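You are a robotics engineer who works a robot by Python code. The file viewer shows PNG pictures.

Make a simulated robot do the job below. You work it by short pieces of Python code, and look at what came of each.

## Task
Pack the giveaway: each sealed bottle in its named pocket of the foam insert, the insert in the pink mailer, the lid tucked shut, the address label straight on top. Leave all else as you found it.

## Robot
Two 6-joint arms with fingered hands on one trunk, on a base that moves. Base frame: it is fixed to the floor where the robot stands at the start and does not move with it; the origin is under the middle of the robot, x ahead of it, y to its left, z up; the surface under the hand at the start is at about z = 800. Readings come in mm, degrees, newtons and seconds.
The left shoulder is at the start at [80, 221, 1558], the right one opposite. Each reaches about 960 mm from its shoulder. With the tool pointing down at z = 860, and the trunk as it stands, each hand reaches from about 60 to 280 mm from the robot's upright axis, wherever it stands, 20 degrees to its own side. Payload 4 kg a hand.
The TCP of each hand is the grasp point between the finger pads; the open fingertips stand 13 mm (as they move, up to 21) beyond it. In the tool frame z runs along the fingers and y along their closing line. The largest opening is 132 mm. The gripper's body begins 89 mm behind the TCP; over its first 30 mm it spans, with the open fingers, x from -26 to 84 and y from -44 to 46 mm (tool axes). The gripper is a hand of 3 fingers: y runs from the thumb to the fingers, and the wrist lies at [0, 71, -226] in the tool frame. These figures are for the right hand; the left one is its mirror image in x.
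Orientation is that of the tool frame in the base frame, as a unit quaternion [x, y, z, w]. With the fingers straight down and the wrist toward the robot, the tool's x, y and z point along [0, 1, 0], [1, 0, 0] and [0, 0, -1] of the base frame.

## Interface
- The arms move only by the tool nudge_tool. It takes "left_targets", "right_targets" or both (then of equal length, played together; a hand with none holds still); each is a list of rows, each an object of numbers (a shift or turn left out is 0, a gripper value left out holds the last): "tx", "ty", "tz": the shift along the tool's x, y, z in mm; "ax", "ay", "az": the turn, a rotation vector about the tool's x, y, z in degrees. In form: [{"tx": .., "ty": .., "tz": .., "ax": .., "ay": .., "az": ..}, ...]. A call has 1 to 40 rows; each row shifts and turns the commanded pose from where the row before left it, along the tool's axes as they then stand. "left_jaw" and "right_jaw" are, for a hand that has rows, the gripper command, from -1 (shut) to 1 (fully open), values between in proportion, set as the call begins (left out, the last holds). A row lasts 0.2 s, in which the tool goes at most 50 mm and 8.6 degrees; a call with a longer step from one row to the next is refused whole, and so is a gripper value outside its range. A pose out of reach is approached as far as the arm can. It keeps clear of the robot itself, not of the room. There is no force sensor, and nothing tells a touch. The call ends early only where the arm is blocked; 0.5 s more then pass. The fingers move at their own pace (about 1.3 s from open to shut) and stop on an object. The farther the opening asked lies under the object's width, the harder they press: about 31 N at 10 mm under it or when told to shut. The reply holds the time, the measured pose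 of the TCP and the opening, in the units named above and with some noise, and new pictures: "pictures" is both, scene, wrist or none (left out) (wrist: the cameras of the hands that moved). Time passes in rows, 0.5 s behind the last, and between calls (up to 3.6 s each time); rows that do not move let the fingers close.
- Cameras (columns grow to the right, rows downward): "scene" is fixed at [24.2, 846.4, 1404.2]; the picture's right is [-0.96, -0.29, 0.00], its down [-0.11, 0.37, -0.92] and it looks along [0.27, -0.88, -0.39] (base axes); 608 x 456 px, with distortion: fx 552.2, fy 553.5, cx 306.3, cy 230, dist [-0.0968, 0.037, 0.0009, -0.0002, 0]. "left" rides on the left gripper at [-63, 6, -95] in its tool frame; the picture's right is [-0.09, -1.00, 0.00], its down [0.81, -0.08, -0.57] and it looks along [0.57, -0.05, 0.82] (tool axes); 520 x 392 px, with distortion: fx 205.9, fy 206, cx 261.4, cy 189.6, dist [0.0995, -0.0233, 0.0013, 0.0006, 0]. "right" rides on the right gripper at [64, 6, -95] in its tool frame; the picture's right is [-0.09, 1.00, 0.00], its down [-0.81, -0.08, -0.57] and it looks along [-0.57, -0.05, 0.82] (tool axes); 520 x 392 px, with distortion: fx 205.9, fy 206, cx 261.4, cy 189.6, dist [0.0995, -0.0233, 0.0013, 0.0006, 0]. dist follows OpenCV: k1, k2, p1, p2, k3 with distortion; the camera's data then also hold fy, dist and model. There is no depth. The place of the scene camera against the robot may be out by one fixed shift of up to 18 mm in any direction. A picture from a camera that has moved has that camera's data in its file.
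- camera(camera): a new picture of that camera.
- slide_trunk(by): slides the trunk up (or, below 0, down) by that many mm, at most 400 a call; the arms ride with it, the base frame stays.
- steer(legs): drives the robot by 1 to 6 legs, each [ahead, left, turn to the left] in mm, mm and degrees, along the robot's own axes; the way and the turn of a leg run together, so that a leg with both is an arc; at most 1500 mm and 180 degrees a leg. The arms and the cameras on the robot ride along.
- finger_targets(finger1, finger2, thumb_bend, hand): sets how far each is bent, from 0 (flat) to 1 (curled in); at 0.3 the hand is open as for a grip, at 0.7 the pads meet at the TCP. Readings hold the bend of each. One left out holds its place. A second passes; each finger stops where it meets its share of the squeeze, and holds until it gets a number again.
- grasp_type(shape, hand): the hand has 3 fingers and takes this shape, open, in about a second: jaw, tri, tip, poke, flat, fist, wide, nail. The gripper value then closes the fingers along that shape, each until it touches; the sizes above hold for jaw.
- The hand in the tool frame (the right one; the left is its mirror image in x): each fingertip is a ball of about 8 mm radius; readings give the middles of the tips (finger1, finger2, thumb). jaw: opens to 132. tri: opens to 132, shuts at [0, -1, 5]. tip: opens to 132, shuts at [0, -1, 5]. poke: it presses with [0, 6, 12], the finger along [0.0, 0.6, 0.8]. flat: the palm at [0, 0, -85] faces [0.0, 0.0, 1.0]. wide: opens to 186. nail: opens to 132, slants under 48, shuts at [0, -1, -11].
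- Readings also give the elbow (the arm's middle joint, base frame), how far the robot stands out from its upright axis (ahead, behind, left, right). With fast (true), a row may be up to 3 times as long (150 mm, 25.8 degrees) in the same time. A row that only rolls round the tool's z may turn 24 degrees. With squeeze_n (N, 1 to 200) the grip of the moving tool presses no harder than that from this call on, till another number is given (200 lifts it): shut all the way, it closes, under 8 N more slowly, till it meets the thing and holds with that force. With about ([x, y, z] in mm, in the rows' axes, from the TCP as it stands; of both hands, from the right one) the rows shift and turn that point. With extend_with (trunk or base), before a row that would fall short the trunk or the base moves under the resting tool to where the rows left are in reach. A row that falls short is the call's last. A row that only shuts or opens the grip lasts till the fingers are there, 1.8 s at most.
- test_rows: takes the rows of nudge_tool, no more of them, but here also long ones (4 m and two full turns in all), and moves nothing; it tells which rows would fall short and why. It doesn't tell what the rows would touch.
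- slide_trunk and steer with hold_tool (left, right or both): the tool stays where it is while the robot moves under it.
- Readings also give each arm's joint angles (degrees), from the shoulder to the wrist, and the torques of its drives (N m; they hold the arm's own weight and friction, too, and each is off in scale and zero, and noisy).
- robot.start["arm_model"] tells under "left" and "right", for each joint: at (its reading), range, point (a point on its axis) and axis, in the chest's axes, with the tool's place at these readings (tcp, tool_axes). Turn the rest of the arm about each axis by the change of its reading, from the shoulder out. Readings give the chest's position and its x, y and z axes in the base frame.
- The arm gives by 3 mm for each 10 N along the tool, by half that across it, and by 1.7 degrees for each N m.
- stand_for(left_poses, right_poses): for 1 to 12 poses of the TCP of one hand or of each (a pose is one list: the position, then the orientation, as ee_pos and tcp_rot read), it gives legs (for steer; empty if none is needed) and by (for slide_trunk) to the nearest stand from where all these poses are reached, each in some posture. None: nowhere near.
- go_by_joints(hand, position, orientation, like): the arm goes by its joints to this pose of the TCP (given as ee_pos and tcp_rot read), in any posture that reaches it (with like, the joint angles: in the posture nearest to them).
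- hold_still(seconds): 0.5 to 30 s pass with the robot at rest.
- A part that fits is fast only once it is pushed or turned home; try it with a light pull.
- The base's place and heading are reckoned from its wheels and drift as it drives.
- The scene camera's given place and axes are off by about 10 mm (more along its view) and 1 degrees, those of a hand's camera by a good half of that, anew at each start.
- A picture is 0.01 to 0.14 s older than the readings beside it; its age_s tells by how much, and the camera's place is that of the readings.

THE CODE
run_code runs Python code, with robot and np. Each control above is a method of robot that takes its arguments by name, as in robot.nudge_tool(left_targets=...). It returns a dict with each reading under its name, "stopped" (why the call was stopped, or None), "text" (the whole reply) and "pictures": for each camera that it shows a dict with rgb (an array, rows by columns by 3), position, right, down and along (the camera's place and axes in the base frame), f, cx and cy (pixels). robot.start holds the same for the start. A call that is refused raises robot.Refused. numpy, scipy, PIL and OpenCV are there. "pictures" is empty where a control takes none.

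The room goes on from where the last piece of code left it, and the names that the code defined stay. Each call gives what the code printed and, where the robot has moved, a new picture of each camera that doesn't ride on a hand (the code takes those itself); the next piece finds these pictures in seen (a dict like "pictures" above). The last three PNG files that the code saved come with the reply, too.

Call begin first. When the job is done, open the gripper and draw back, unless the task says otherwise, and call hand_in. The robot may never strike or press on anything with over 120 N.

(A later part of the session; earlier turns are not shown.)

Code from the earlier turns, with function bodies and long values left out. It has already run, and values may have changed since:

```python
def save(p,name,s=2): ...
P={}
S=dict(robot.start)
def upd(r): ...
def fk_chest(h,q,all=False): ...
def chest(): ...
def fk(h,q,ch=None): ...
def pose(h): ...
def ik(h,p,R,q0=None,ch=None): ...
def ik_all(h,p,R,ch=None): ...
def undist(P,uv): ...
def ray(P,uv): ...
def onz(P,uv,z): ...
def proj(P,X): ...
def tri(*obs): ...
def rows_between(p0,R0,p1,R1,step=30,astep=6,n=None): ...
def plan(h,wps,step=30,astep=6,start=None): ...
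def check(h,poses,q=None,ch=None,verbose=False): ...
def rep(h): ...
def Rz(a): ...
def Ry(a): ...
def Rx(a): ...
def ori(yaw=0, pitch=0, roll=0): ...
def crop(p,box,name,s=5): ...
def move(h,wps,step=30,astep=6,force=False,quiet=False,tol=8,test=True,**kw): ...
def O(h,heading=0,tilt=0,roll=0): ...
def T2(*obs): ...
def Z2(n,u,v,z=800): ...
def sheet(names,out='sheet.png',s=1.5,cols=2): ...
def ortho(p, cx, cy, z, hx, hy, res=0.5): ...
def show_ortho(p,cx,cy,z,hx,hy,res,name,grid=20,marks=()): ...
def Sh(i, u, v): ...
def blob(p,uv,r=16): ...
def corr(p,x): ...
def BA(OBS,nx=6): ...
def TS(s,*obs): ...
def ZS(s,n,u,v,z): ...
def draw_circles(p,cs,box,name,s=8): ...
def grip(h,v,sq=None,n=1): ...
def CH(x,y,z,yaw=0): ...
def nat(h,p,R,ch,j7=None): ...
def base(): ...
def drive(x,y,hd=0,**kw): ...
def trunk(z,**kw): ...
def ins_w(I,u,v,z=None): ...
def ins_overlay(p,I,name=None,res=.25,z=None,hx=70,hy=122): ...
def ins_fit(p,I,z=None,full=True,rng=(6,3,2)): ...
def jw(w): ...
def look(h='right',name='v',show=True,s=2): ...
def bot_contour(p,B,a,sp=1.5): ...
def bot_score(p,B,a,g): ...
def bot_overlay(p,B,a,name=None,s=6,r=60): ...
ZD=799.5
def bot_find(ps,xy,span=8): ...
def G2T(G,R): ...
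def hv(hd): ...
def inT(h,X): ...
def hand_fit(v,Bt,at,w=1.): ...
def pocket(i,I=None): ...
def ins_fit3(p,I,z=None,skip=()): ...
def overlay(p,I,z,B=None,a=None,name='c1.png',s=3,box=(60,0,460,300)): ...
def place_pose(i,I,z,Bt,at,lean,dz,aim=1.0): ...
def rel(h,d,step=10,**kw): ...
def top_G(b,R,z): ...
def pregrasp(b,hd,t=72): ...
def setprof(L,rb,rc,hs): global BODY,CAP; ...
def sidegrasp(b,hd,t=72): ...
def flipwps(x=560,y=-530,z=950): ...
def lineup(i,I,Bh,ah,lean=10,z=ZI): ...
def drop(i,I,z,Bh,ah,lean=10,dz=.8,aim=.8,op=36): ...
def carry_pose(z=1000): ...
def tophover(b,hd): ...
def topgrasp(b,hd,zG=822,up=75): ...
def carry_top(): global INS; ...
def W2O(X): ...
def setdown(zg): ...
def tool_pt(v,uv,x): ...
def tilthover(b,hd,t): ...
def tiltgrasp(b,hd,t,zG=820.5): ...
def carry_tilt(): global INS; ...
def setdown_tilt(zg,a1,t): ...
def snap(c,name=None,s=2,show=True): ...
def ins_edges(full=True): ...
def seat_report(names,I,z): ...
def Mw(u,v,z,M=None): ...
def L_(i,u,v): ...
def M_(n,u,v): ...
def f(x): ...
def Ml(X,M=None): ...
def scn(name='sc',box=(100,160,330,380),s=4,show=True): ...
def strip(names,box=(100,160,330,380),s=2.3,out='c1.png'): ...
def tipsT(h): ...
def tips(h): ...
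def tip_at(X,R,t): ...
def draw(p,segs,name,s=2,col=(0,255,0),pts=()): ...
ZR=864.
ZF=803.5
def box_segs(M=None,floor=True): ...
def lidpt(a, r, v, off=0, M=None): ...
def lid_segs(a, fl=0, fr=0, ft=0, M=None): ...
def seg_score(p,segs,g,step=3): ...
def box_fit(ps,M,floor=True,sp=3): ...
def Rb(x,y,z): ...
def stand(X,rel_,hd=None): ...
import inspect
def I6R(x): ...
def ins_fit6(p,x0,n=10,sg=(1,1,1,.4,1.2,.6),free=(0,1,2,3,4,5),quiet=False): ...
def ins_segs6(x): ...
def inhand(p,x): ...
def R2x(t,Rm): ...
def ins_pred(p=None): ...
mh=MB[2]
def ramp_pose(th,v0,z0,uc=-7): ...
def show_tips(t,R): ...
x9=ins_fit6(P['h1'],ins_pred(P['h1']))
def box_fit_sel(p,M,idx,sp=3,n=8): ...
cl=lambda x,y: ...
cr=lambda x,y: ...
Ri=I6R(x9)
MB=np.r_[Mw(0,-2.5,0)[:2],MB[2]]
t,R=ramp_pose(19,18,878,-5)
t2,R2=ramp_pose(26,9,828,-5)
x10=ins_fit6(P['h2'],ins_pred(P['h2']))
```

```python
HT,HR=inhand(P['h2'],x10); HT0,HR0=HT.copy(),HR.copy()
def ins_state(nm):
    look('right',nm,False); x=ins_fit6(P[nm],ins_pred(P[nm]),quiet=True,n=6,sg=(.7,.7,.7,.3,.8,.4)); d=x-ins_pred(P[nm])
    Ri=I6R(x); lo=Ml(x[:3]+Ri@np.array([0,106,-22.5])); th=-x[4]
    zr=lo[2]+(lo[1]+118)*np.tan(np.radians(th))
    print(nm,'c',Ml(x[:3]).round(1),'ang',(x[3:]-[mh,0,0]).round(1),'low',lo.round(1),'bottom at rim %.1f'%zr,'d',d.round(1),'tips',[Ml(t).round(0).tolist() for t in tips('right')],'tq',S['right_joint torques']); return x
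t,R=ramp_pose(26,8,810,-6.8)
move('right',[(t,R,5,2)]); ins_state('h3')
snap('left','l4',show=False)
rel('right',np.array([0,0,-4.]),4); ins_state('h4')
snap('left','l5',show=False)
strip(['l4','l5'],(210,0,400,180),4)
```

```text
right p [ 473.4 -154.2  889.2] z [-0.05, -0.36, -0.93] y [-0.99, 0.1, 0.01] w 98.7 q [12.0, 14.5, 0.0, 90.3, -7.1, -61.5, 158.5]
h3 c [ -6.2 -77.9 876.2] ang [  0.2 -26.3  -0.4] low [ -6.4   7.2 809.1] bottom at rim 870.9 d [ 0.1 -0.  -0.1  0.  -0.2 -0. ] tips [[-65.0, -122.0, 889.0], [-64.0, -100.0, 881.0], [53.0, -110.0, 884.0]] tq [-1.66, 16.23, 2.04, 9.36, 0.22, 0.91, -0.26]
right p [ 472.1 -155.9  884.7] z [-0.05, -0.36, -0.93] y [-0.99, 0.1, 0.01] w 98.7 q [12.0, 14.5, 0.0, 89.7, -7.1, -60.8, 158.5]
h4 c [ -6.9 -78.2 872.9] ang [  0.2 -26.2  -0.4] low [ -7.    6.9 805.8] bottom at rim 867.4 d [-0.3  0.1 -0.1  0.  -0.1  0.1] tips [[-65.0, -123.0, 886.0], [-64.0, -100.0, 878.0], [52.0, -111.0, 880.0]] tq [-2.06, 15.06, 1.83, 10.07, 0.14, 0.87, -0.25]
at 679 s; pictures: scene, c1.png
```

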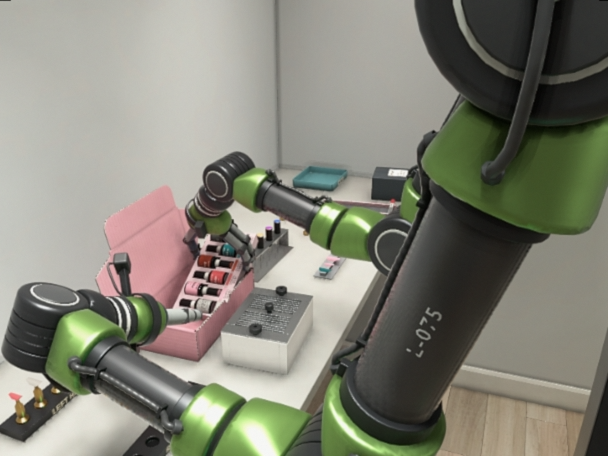

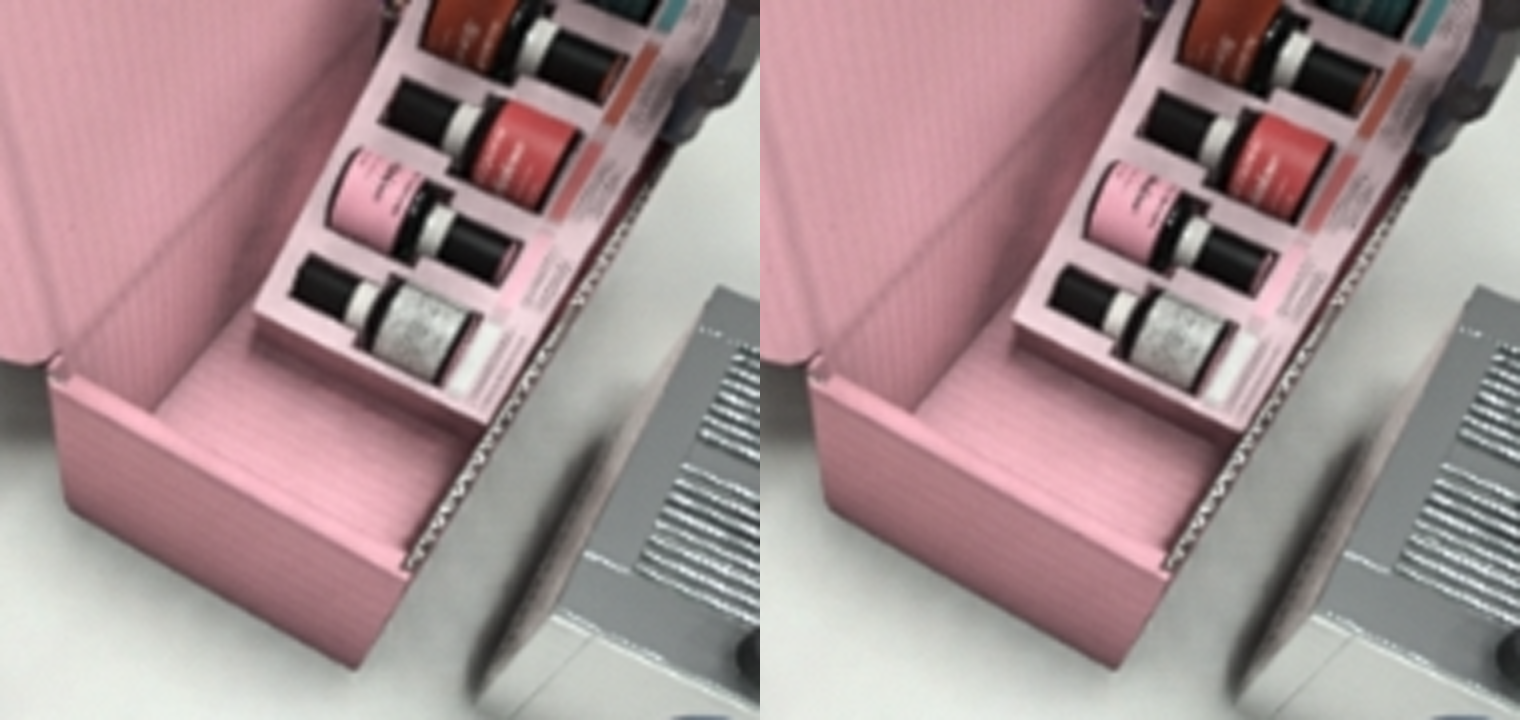

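```python
for k in range(3):
    rel('right',np.array([0,0,-2.5]),4,quiet=True); x=ins_state('h5%d'%k)
    d=x-ins_pred(P['h5%d'%k])
    if d[4]>0.7 or d[2]>1.0: break
snap('left','l6',show=False)
strip(['l5','l6'],(210,0,400,180),4)
save(P['h5%d'%k],'d.png',2)
```

```text
h50 c [ -7.4 -78.5 869.6] ang [  0.2 -26.1  -0.5] low [ -7.6   6.8 802.7] bottom at rim 863.9 d [-0.4  0.   0.   0.1  0.   0.1] tips [[-65.0, -123.0, 883.0], [-65.0, -100.0, 874.0], [52.0, -111.0, 877.0]] tq [-2.81, 15.17, 1.65, 10.17, -0.01, 0.93, -0.17]
h51 c [ -6.3 -77.8 868.6] ang [  0.3 -25.   -0.4] low [ -6.5   8.7 803.3] bottom at rim 862.5 d [-0.1  0.4  0.7  0.1  1.   0.1] tips [[-65.0, -123.0, 881.0], [-64.0, -100.0, 873.0], [53.0, -111.0, 875.0]] tq [-1.83, 15.57, 2.03, 10.89, 0.22, 0.9, -0.19]
at 681 s; pictures: scene, c1.png, d.png
```

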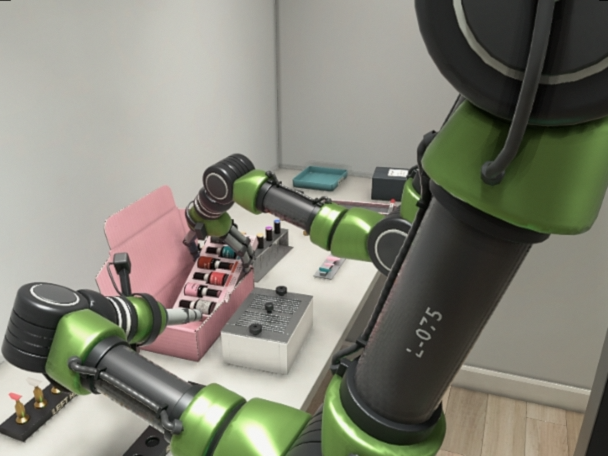

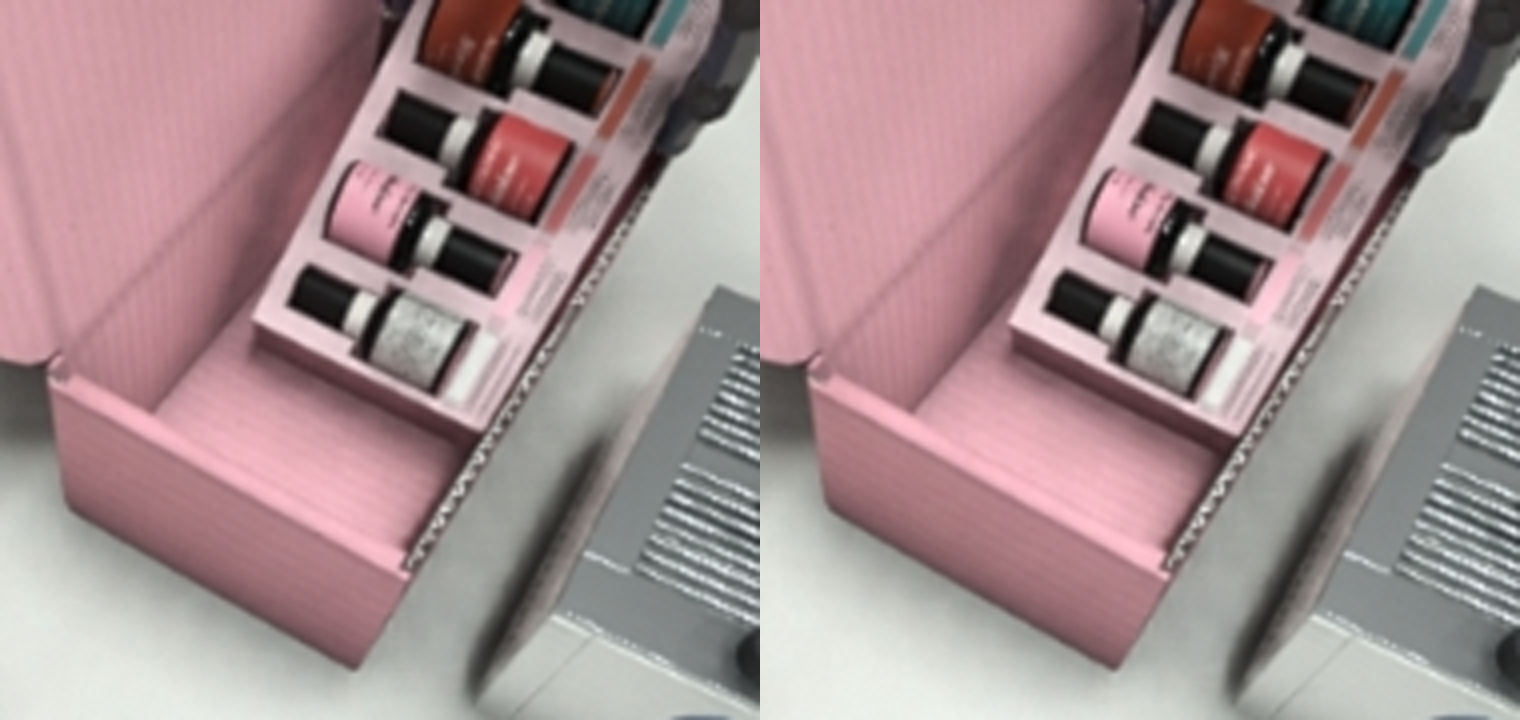

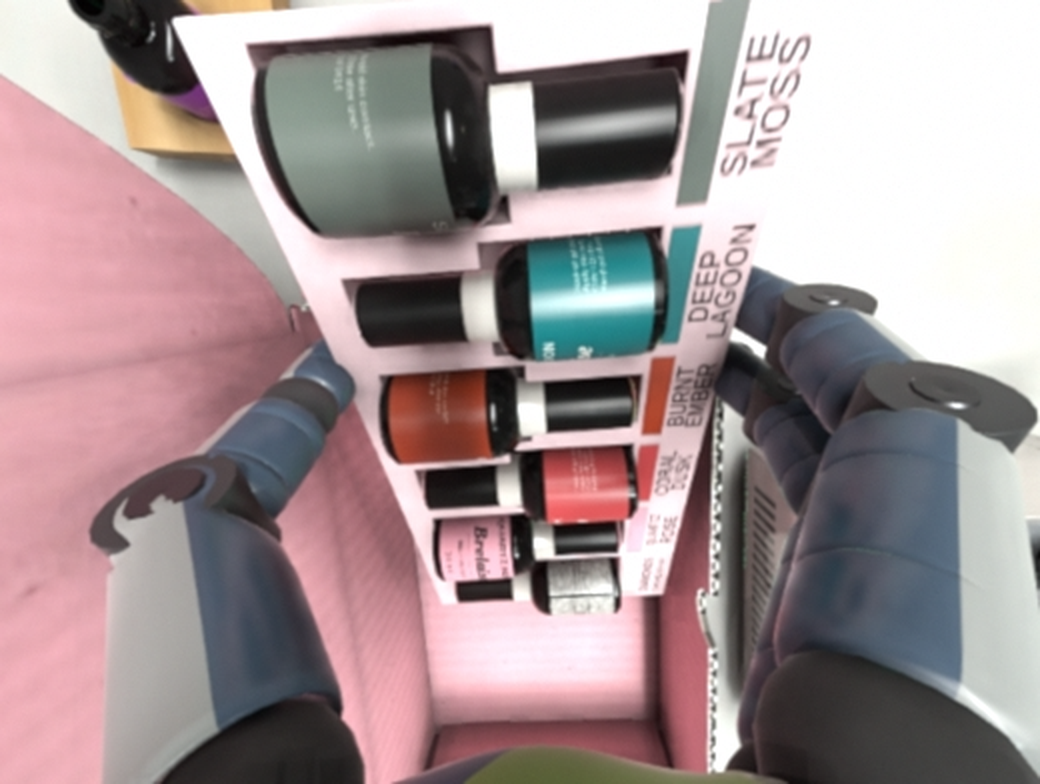

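```python
rel('right',np.array([0,0,-1.]),4,quiet=True)
for sq in (15,6,2):
    print(sq,grip('right',jw(86),sq=sq,n=3))
x=ins_state('h6')
print(grip('right',jw(106.5),n=3))
x=ins_state('h7')
snap('left','l7',show=False)
strip(['l6','l7'],(210,0,400,180),4)
save(P['h7'],'d.png',2)
```

```text
15 99.5
6 101.3
2 101.5
h6 c [ -5.2 -77.5 867.8] ang [  0.3 -24.5   0. ] low [ -5.8   9.6 803.4] bottom at rim 861.5 d [0.8 0.3 0.6 0.1 1.5 0.4] tips [[-65.0, -123.0, 880.0], [-65.0, -99.0, 872.0], [55.0, -109.0, 875.0]] tq [-3.0, 15.27, 1.12, 10.07, 0.21, 0.7, -0.22]
105.2
h7 c [ -5.6 -77.9 867.8] ang [  0.3 -24.5  -0. ] low [ -6.    9.2 803.3] bottom at rim 861.4 d [-0.3 -0.   0.7  0.2  1.8  0.6] tips [[-66.0, -122.0, 880.0], [-67.0, -100.0, 872.0], [58.0, -110.0, 875.0]] tq [-1.54, 14.04, 2.34, 9.26, 0.15, 0.45, -0.23]
at 687 s; pictures: scene, c1.png, d.png
```

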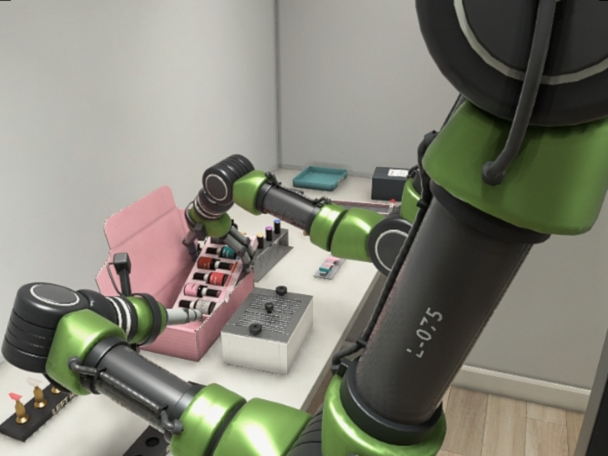

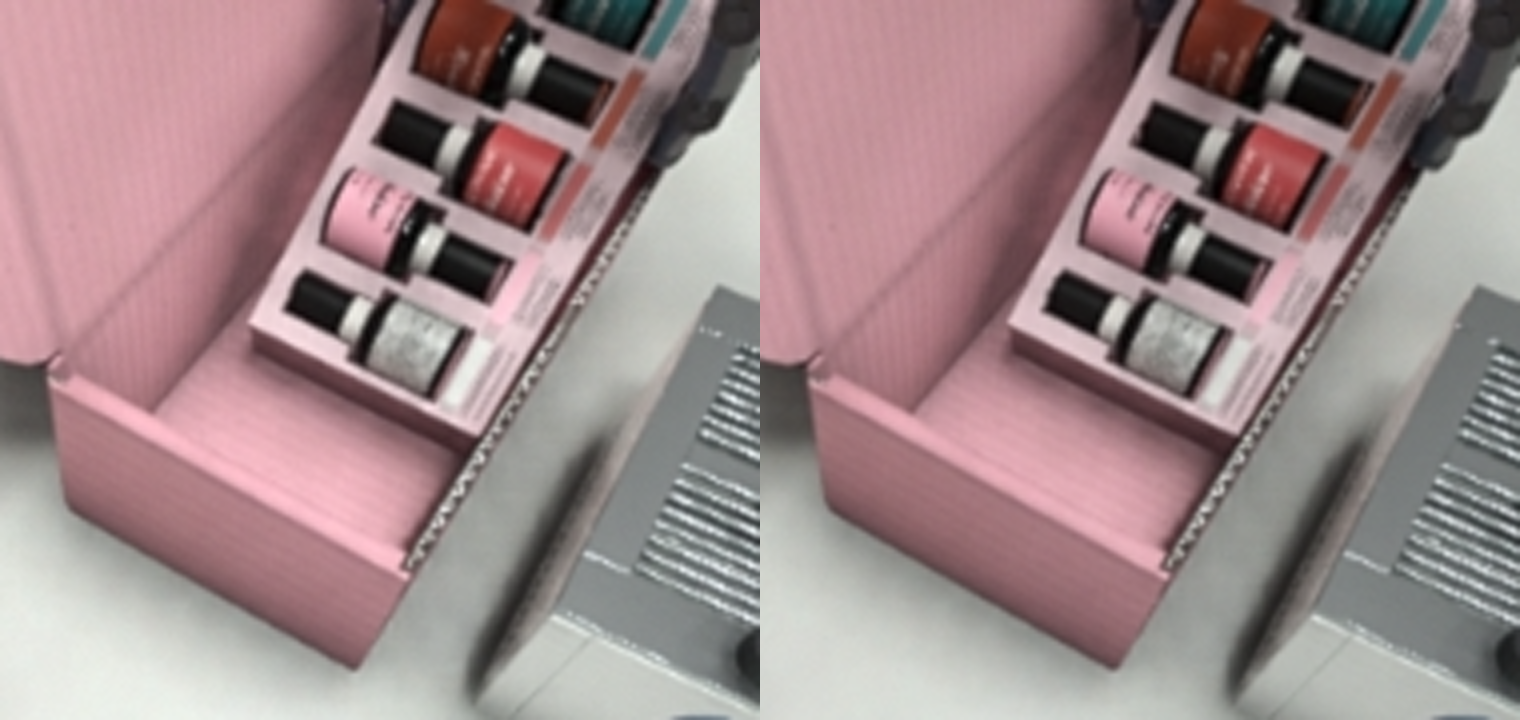

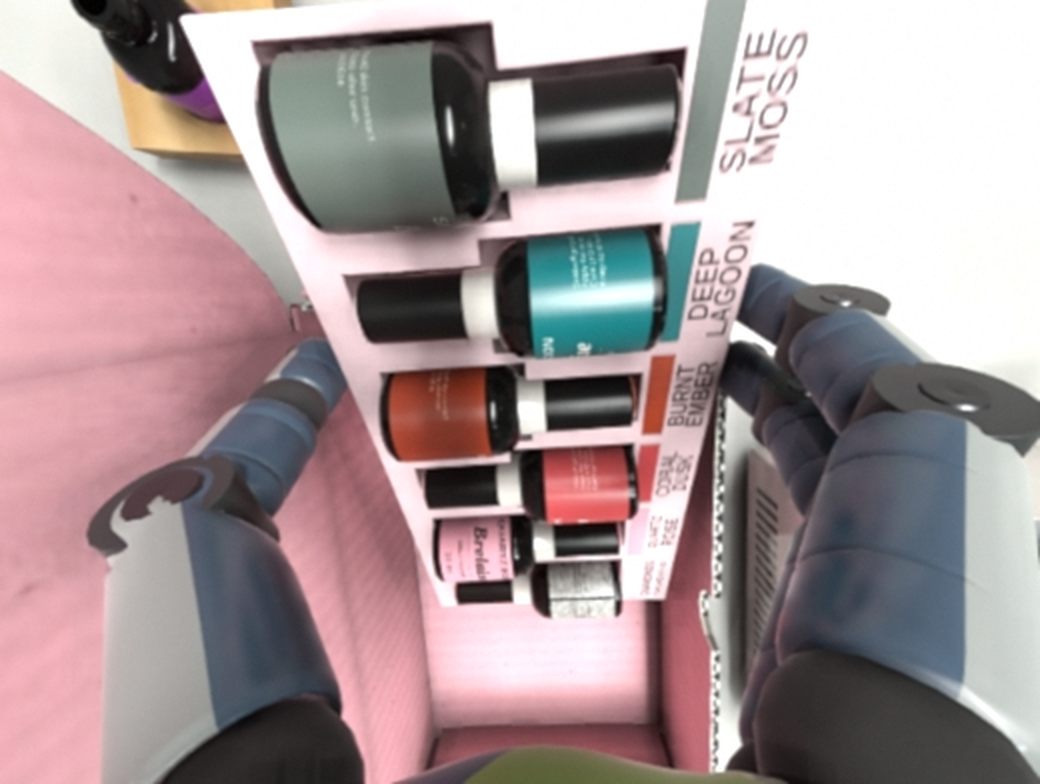

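```python
XI=x.copy()
p,R=pose('right'); n=I6R(XI)[:,2]; uh=hv(mh)
move('right',[(p+n*6-uh*1.2,R,3),(p+n*22-uh*1.5,R,6),(p+n*45-uh*4+[0,0,10],R,12)])
look('right','h8',True); XI=ins_fit6(P['h8'],XI); print(Ml(XI[:3]))
snap('left','l8',show=False)
strip(['l7','l8'],(210,0,400,180),4)
```

```text
right p [ 471.1 -133.9  929.8] z [-0.05, -0.36, -0.93] y [-0.99, 0.1, 0.01] w 104.6 q [9.7, 14.5, 0.0, 97.2, -8.6, -68.4, 159.7]
ins6 [475.06, -123.08, 869.1, -6.11, -24.5, -0.1] 8.98
[ -6.  -77.5 869.1]
at 690 s; pictures: scene, h8.png, c1.png
```

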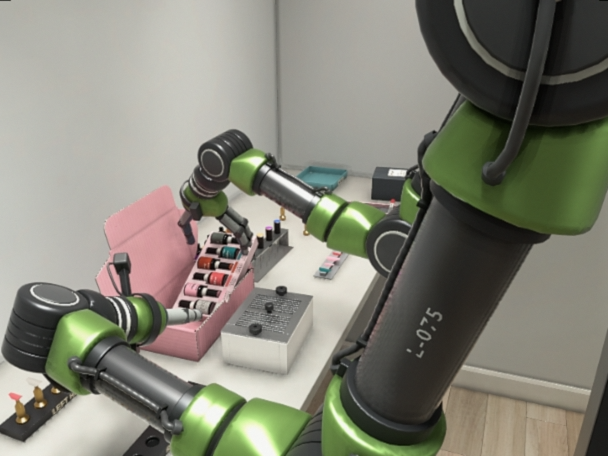

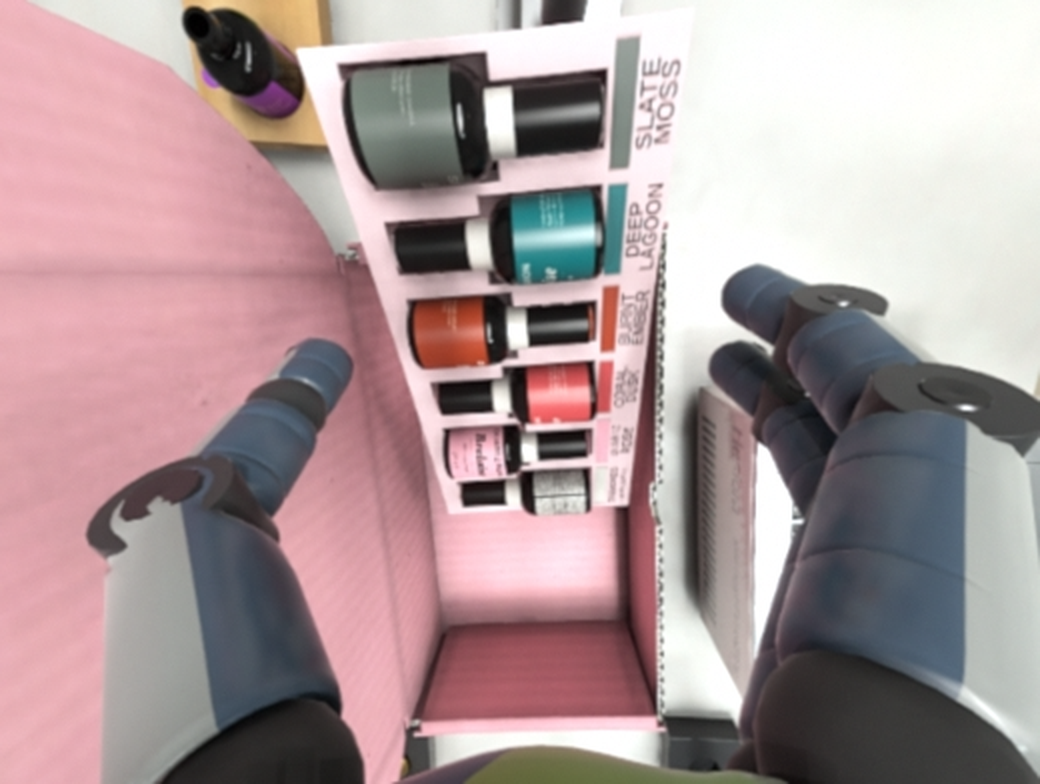

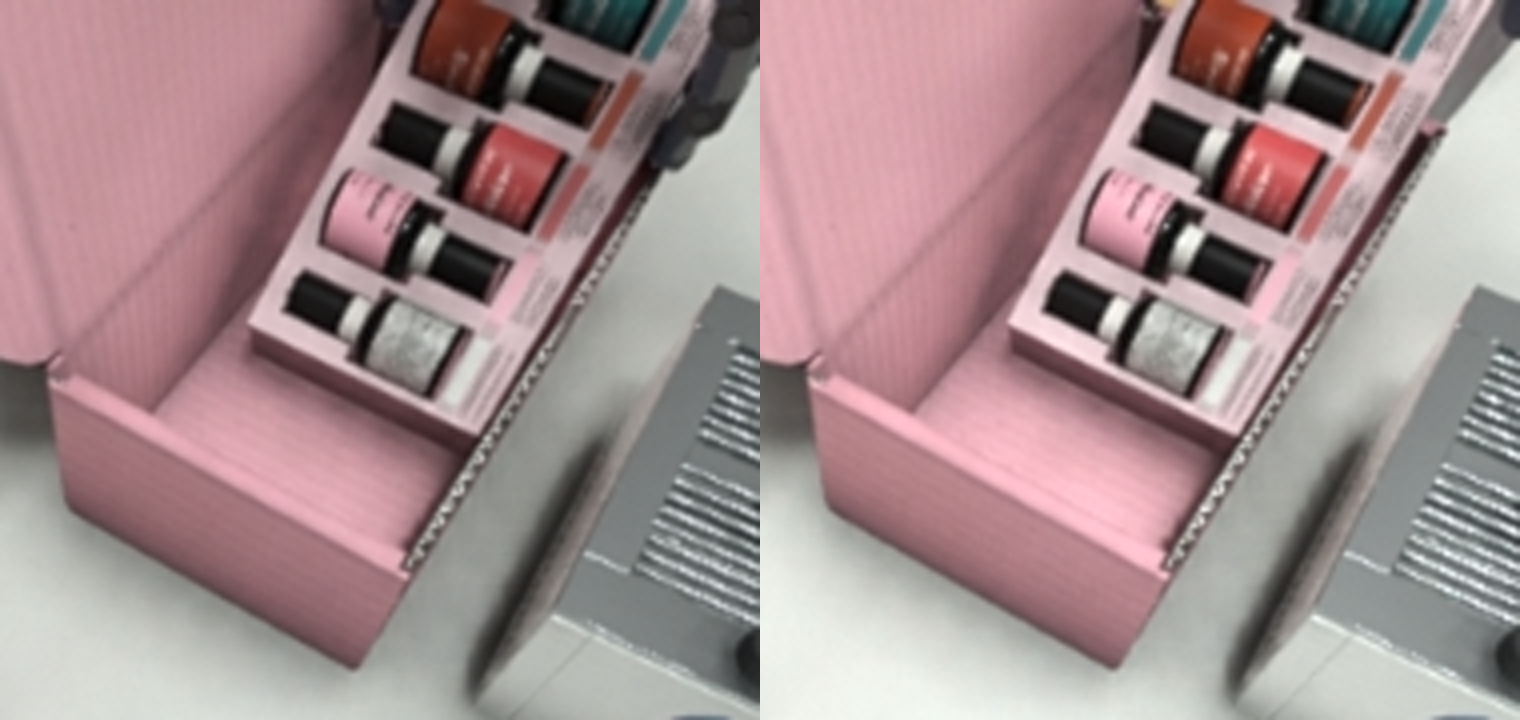

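```python
ZR=862.
print([ (np.round(a,1).tolist(),np.round(b,1).tolist(),k) for a,b,k in ins_edges(True)][:40])
p,R=pose('right')
Ra=O('right',mh-90,12); Rw=O('right',mh,8)
move('right',[(Mw(-30,-95,965),R,15),(Mw(-70,-100,985),Ra,20),(Mw(-70,-100,985),O('right',mh-45,10),20,8),(Mw(-60,-100,985),Rw,20,8)])
upd(robot.grasp_type(shape='wide',hand='right'))
print(S['right_grip_width'],tipsT('right'),S['right_bend'])
for j in (0.6,0.5):
    print(j,grip('right',j,n=3),tipsT('right').round(1).tolist(),S['right_bend'])
look('right','w0',True)
scn('sc',(130,130,330,350),4)
```

```text
[([53.0, -104.0], [53.0, 104.0], 'o'), ([-51.0, 106.0], [51.0, 106.0], 'o'), ([-53.0, -104.0], [-53.0, 104.0], 'o'), ([-51.0, -106.0], [51.0, -106.0], 'o'), ([-31.2, 74.5], [-31.2, 100.5], 'p'), ([42.3, 80.5], [42.3, 94.5], 'p'), ([-29.2, 103.0], [7.3, 103.0], 'p'), ([11.3, 96.8], [40.3, 96.8], 'p'), ([-29.2, 72.0], [7.3, 72.0], 'p'), ([11.3, 78.2], [40.3, 78.2], 'p'), ([42.3, 39.5], [42.3, 65.5], 'p'), ([-31.2, 45.5], [-31.2, 59.5], 'p'), ([40.3, 68.0], [3.8, 68.0], 'p'), ([-0.2, 61.8], [-29.2, 61.8], 'p'), ([40.3, 37.0], [3.8, 37.0], 'p'), ([-0.2, 43.2], [-29.2, 43.2], 'p'), ([-33.3, 4.5], [-33.3, 30.5], 's'), ([-39.2, 4.5], [-39.2, 30.5], 's'), ([-31.2, 4.5], [-31.2, 30.5], 'p'), ([42.3, 10.5], [42.3, 24.5], 'p'), ([-29.2, 33.0], [7.3, 33.0], 'p'), ([11.3, 26.8], [40.3, 26.8], 'p'), ([-29.2, 2.0], [7.3, 2.0], 'p'), ([11.3, 8.2], [40.3, 8.2], 'p'), ([-33.3, -30.5], [-33.3, -4.5], 's'), ([-39.2, -30.5], [-39.2, -4.5], 's'), ([42.3, -30.5], [42.3, -4.5], 'p'), ([-31.2, -24.5], [-31.2, -10.5], 'p'), ([40.3, -2.0], [3.8, -2.0], 'p'), ([-0.2, -8.2], [-29.2, -8.2], 'p'), ([40.3, -33.0], [3.8, -33.0], 'p'), ([-0.2, -26.8], [-29.2, -26.8], 'p'), ([-33.3, -65.5], [-33.3, -39.5], 's'), ([-39.2, -65.5], [-39.2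, -39.5], 's'), ([-31.2, -65.5], [-31.2, -39.5], 'p'), ([42.3, -59.5], [42.3, -45.5], 'p'), ([-29.2, -37.0], [7.3, -37.0], 'p'), ([11.3, -43.2], [40.3, -43.2], 'p'), ([-29.2, -68.0], [7.3, -68.0], 'p'), ([11.3, -61.8], [40.3, -61.8], 'p')]
NOT MOVED: ik err 44.54170694923997 jump 7.377512263959886 [  27.    22.4    0.    92.6   45.4 -115.    81.2]
Traceback (most recent call last):
  File "code119", line 5, in <module>
    move('right',[(Mw(-30,-95,965),R,15),(Mw(-70,-100,985),Ra,20),(Mw(-70,-100,985),O('right',mh-45,10),20,8),(Mw(-60,-100,985),Rw,20,8)])
    ~~~~^^^^^^^^^^^^^^^^^^^^^^^^^^^^^^^^^^^^^^^^^^^^^^^^^^^^^^^^^^^^^^^^^^^^^^^^^^^^^^^^^^^^^^^^^^^^^^^^^^^^^^^^^^^^^^^^^^^^^^^^^^^^^^^^^^
  File "code7", line 7, in move
    print('NOT MOVED: ik err',w,'jump',j,q); raise RuntimeError('ik')
                                             ^^^^^^^^^^^^^^^^^^^^^^^^
RuntimeError: ik
at 690 s; pictures: none, as the robot has not moved
```

```python
def ins_pose(th,v0,uc=-6,z0=None):
    Ri=Rz(mh)@Rx(-th); return Mw(uc,v0,ZF if z0 is None else z0)+Ri@np.array([0,-106,22.5]),Ri
TILT=10
Hin=Rx(7.2)@O('right',0,TILT); Gin=np.array([-13,-38.85,1.5])
def wide_pose(c,Ri,d=(0,0,0)):
    R=Ri@Hin; G=c+Ri@(Gin+np.array(d,float)); return G-R@np.array([0,0,4.]),R
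b=base()
for z in (1405,1480,1540,1580):
    ch=CH(b[0],b[1],z,b[2]); out=[]
    for nm,(t,R) in [('turn',(Mw(-60,-100,975),O('right',mh,18))),('pre',wide_pose(*ins_pose(24.5,9),d=(0,0,40))),('g',wide_pose(*ins_pose(24.5,9))),('mid',wide_pose(*ins_pose(17,108))),('end',wide_pose(*ins_pose(0,117))),('out',wide_pose(*ins_pose(0,117),d=(0,0,70)))]:
        q,e=nat('right',t,R,ch); out.append((nm,round(e,1),q[[0,3,5,6]].round(0).tolist()))
    print(z,out)
    for hd,tl,pos in [(-62,58,(-60,255,965)),(-60,45,(-10,140,835)),(-45,45,(-10,140,835))]:
        q,e=nat('left',Mw(*pos),O('left',mh+hd,tl),ch); print('   L',hd,tl,round(e,1),q.round(0))
```

```text
1405 [('turn', np.float64(12.9), [30.0, 98.0, -115.0, 75.0]), ('pre', np.float64(0.0), [19.0, 88.0, -110.0, 73.0]), ('g', np.float64(0.0), [21.0, 82.0, -105.0, 69.0]), ('mid', np.float64(0.0), [14.0, 84.0, -102.0, 76.0]), ('end', np.float64(0.0), [22.0, 68.0, -101.0, 68.0]), ('out', np.float64(0.0), [22.0, 80.0, -109.0, 77.0])]
   L -62 58 0.0 [  -7.    9.    0.   94.   68. -102.   31.]
   L -60 45 0.0 [-22.  27.   0.  53.  58. -82.  26.]
   L -45 45 0.0 [-25.  20.   0.  64.  57. -69.  40.]
1480 [('turn', np.float64(0.0), [30.0, 90.0, -110.0, 66.0]), ('pre', np.float64(0.0), [19.0, 78.0, -99.0, 68.0]), ('g', np.float64(0.0), [21.0, 70.0, -94.0, 64.0]), ('mid', np.float64(0.0), [14.0, 72.0, -92.0, 70.0]), ('end', np.float64(0.0), [22.0, 50.0, -91.0, 57.0]), ('out', np.float64(0.0), [22.0, 67.0, -100.0, 67.0])]
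   L -62 58 0.0 [ -7.   9.   0.  82.  66. -97.  20.]
   L -60 45 2.9 [-22.  42.   0.  12.  64. -69.   3.]
   L -45 45 0.0 [-25.  26.   0.  41.  64. -60.  24.]
1540 [('turn', np.float64(0.0), [30.0, 81.0, -103.0, 59.0]), ('pre', np.float64(0.0), [19.0, 68.0, -90.0, 64.0]), ('g', np.float64(0.0), [21.0, 57.0, -83.0, 59.0]), ('mid', np.float64(0.0), [14.0, 59.0, -82.0, 64.0]), ('end', np.float64(0.8), [22.0, 12.0, -75.0, 40.0]), ('out', np.float64(0.0), [22.0, 53.0, -92.0, 59.0])]
   L -62 58 0.0 [ -7.  11.   0.  69.  65. -93.  10.]
   L -60 45 40.0 [-23.  38.   0.  12.  65. -63.   0.]
   L -45 45 19.0 [-25.  37.   0.  12.  75. -52.   3.]
1580 [('turn', np.float64(0.0), [30.0, 73.0, -98.0, 54.0]), ('pre', np.float64(0.0), [19.0, 58.0, -83.0, 61.0]), ('g', np.float64(0.0), [21.0, 45.0, -75.0, 55.0]), ('mid', np.float64(0.0), [14.0, 46.0, -74.0, 59.0]), ('end', np.float64(25.0), [22.0, 12.0, -70.0, 37.0]), ('out', np.float64(0.0), [22.0, 39.0, -85.0, 52.0])]
   L -62 58 0.0 [ -7.  13.   0.  59.  65. -89.   3.]
   L -60 45 66.3 [-23.  36.   0.  12.  66. -60.  -1.]
   L -45 45 47.2 [-26.  35.   0.  12.  77. -50.   1.]
at 690 s; pictures: none, as the robot has not moved
```

```python
trunk(1455)
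p,R=pose('right')
Ra=O('right',mh-90,12); Rw=O('right',mh,22)
move('right',[(Mw(-55,-100,982),Ra,20),(Mw(-65,-100,980),O('right',mh-45,14),20,8),(Mw(-55,-100,978),Rw,20,8)])
upd(robot.grasp_type(shape='wide',hand='right'))
print(S['right_grip_width'],tipsT('right'),S['right_bend'])
for j in (0.6,0.5):
    print(j,grip('right',j,n=3),tipsT('right').round(1).tolist(),S['right_bend'])
look('right','w0',True)
scn('sc',(130,130,330,350),4)
```

```text
chest [-75.8, 327.4, 1454.2] None
right p [ 422.6 -140.7  979.9] z [0.37, -0.04, -0.93] y [-0.11, -0.99, 0.0] w 104.6 q [31.2, 15.3, 0.0, 95.9, 47.9, -111.1, 67.1]
183.8 [[  11.9  100.6  -12.2]
 [ -12.1   99.2  -11.3]
 [  -0.5 -102.5  -13.7]] [0.03, 0.05, 0.16]
0.6 148.0 [[12.2, 81.9, 1.1], [-11.8, 82.3, 0.9], [-0.1, -83.3, -0.8]] [0.22, 0.23, 0.31]
0.5 140.3 [[11.5, 76.7, 3.0], [-12.6, 78.3, 3.8], [0.3, -79.3, 2.0]] [0.27, 0.27, 0.31]
at 699 s; pictures: scene, w0.png, sc.png
```

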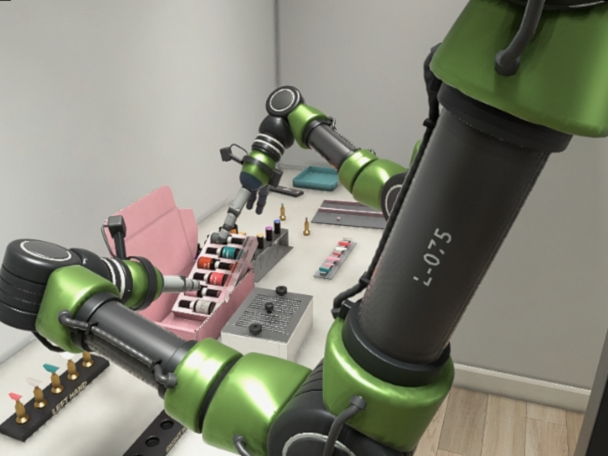

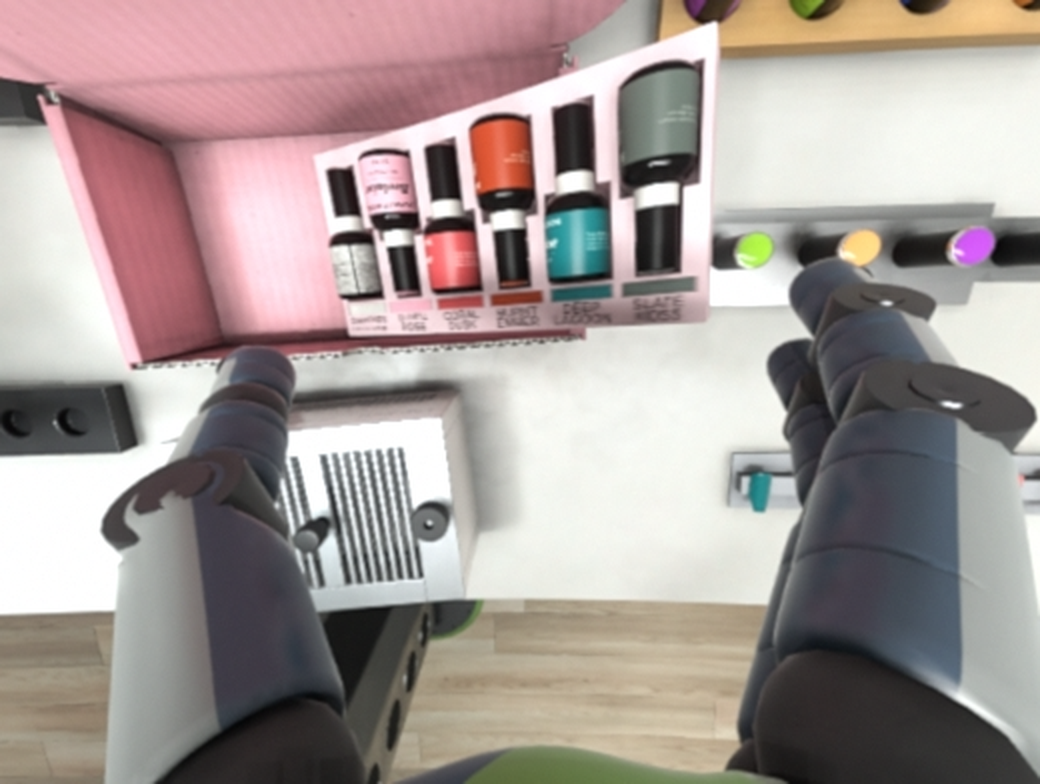

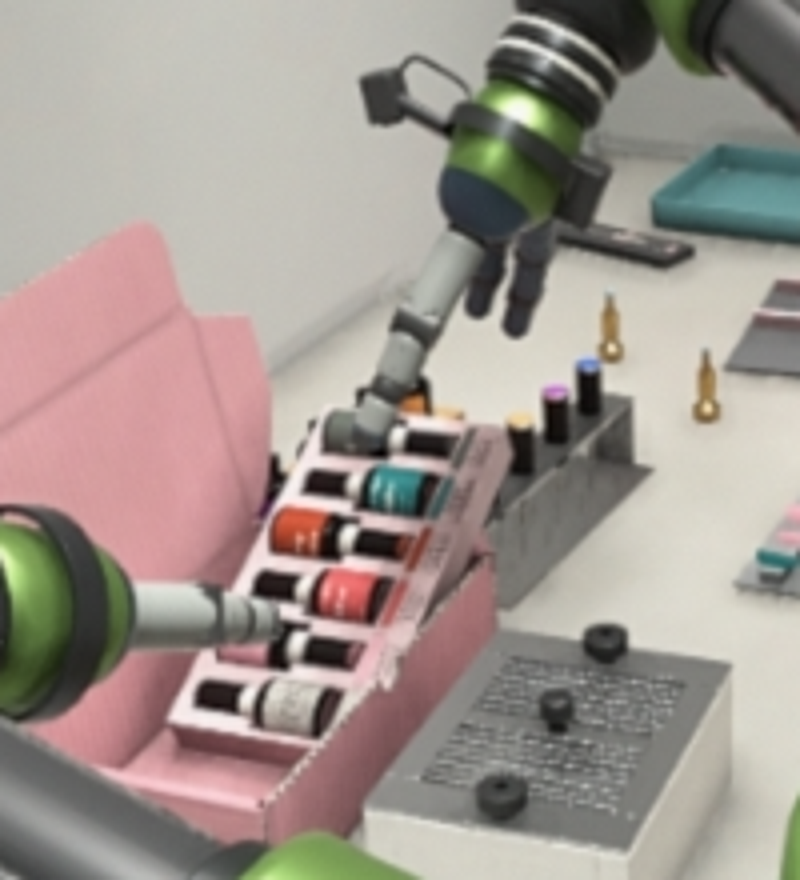

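```python
XI=ins_fit6(P['w0'],XI); print(Ml(XI[:3]))
Mx=box_fit([P['w0']],MB); print(Ml(np.r_[Mx[:2],0]))
for nm,(x,y),z in [('FL out',(131,366),ZR),('FR out',(586,338),ZR),('BL out',(38,98),ZR),('BR out',(576,66),ZR),('FL in',(142,359),ZR),('floor BL',(172,146),ZF),('floor FL',(221,342),ZF)]:
    print(nm,Ml(ZS(2,'w0',x,y,z)))
draw(P['w0'],box_segs(MB)+ins_segs6(XI),'d.png')
grip('left',-1,sq=5,n=2)
RB=O('left',mh-60,55)
print(tipsT('left'))
move('left',[(Mw(-25,200,930),RB,25),(Mw(-8,165,850),RB,15)])
look('left','b0',True); print([Ml(t).round(1).tolist() for t in tips('left')])
```

```text
ins6 [475.84, -122.74, 869.71, -6.08, -24.37, 0.44] 9.64
[ -5.2 -77.1 869.7]
box [490.59, -47.02, -6.48] 5.61
[ 1.  -0.2  0. ]
FL out [-63.6 124.1 862. ]
FR out [ -67.1 -129.9  862. ]
BL out [ 66.6 125.6 862. ]
BR out [  60.9 -130.3  862. ]
FL in [-60.2 117.2 862. ]
floor BL [ 62.4 113.8 803.5]
floor FL [-58.8 117.9 803.5]
[[-12.2   4.8   5. ]
 [ 11.6   4.7   5.1]
 [ -0.5  -4.    3.3]]
left p [499.8 118.5 849.6] z [0.33, -0.75, -0.57] y [0.92, 0.4, -0.0] w 0.0 q [-17.4, 25.8, 0.0, 44.1, 66.5, -78.2, 7.1]
[[-0.6, 156.7, 857.6], [-8.2, 168.0, 838.0], [-12.2, 159.3, 849.0]]
at 708 s; pictures: scene, d.png, b0.png
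```

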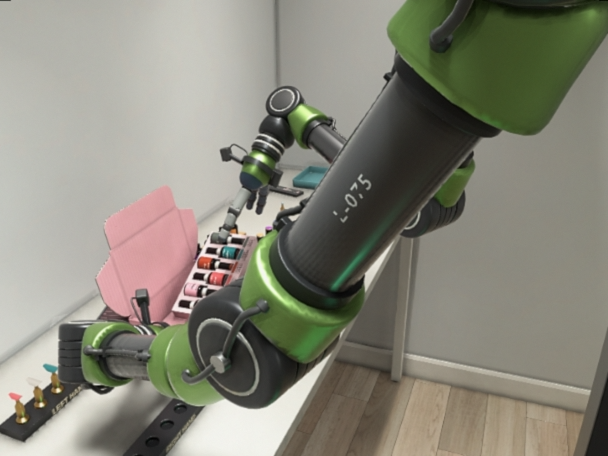

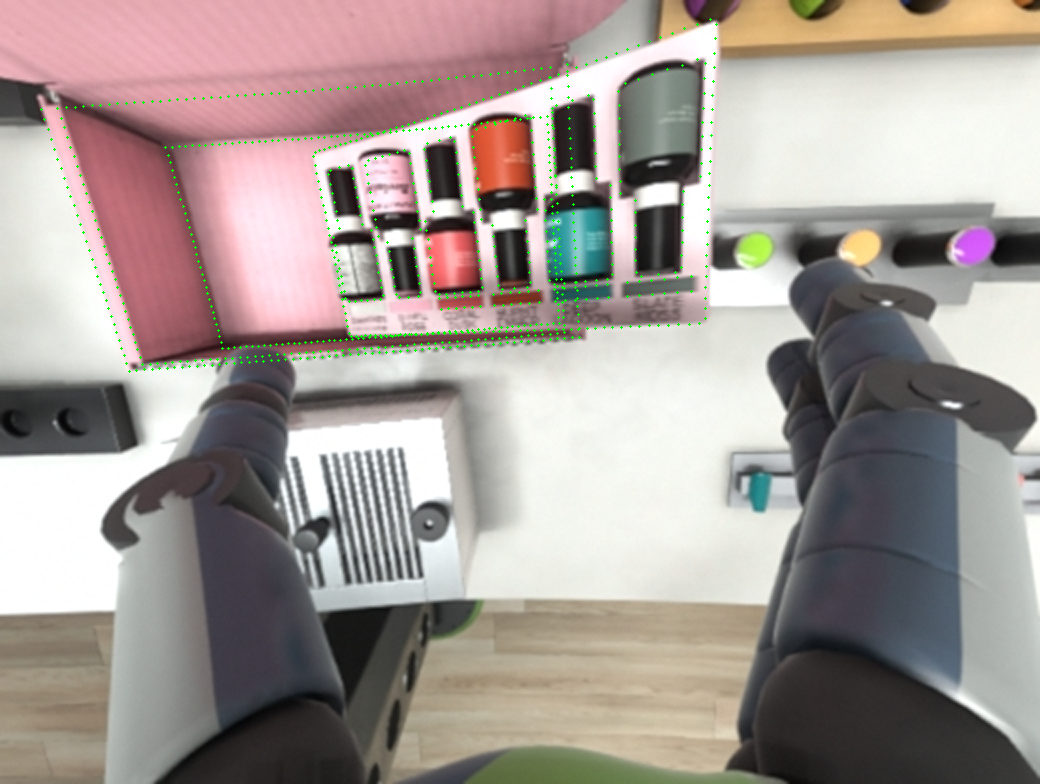

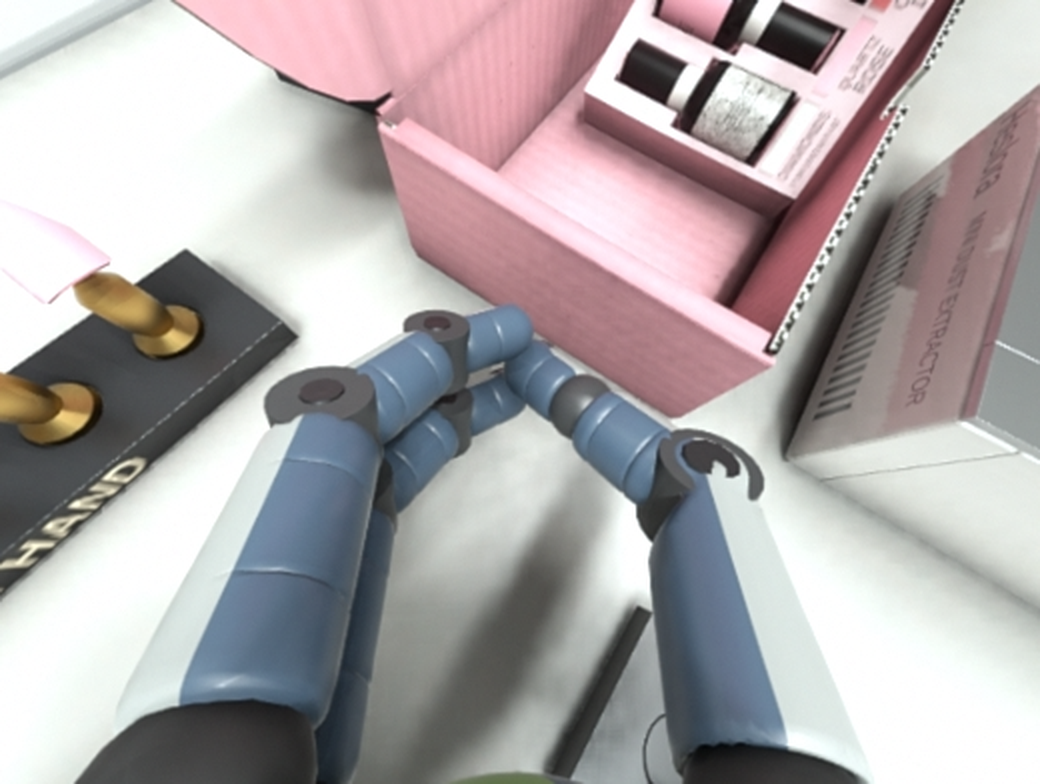

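```python
for nm,(x,y),z in [('top front',(772,352),ZR),('top back',(378,125),ZR),('bot front',(675,417),ZD),('bot back',(415,252),ZD)]:
    print(nm,Ml(ZS(2,'b0',x,y,z)))
t=np.array([Ml(t) for t in tips('left')]); dv=134.5-t[:,1].min()
p,R=pose('left'); move('left',[(p+Rz(mh)@np.array([0,dv*.7,-12]),RB,8),(p+Rz(mh)@np.array([0,dv,-12]),RB,3)])
look('left','b1',True); print([Ml(t).round(1).tolist() for t in tips('left')])
for nm,(x,y),z in []: pass
look('right','w1',False); draw(P['w1'],box_segs(MB),'d.png')
```

```text
top front [-64.4 125.6 862. ]
top back [ 68.1 125.9 862. ]
bot front [-65.6 126.1 799.5]
bot back [ 69.2 124.  799.5]
left p [497.3  95.7 838.1] z [0.33, -0.75, -0.58] y [0.91, 0.41, 0.0] w 0.0 q [-19.7, 29.6, 0.0, 35.8, 68.0, -74.2, 4.1]
[[1.2, 136.0, 845.3], [-6.6, 147.4, 825.8], [-9.7, 139.2, 837.7]]
at 711 s; pictures: scene, b1.png, d.png
```

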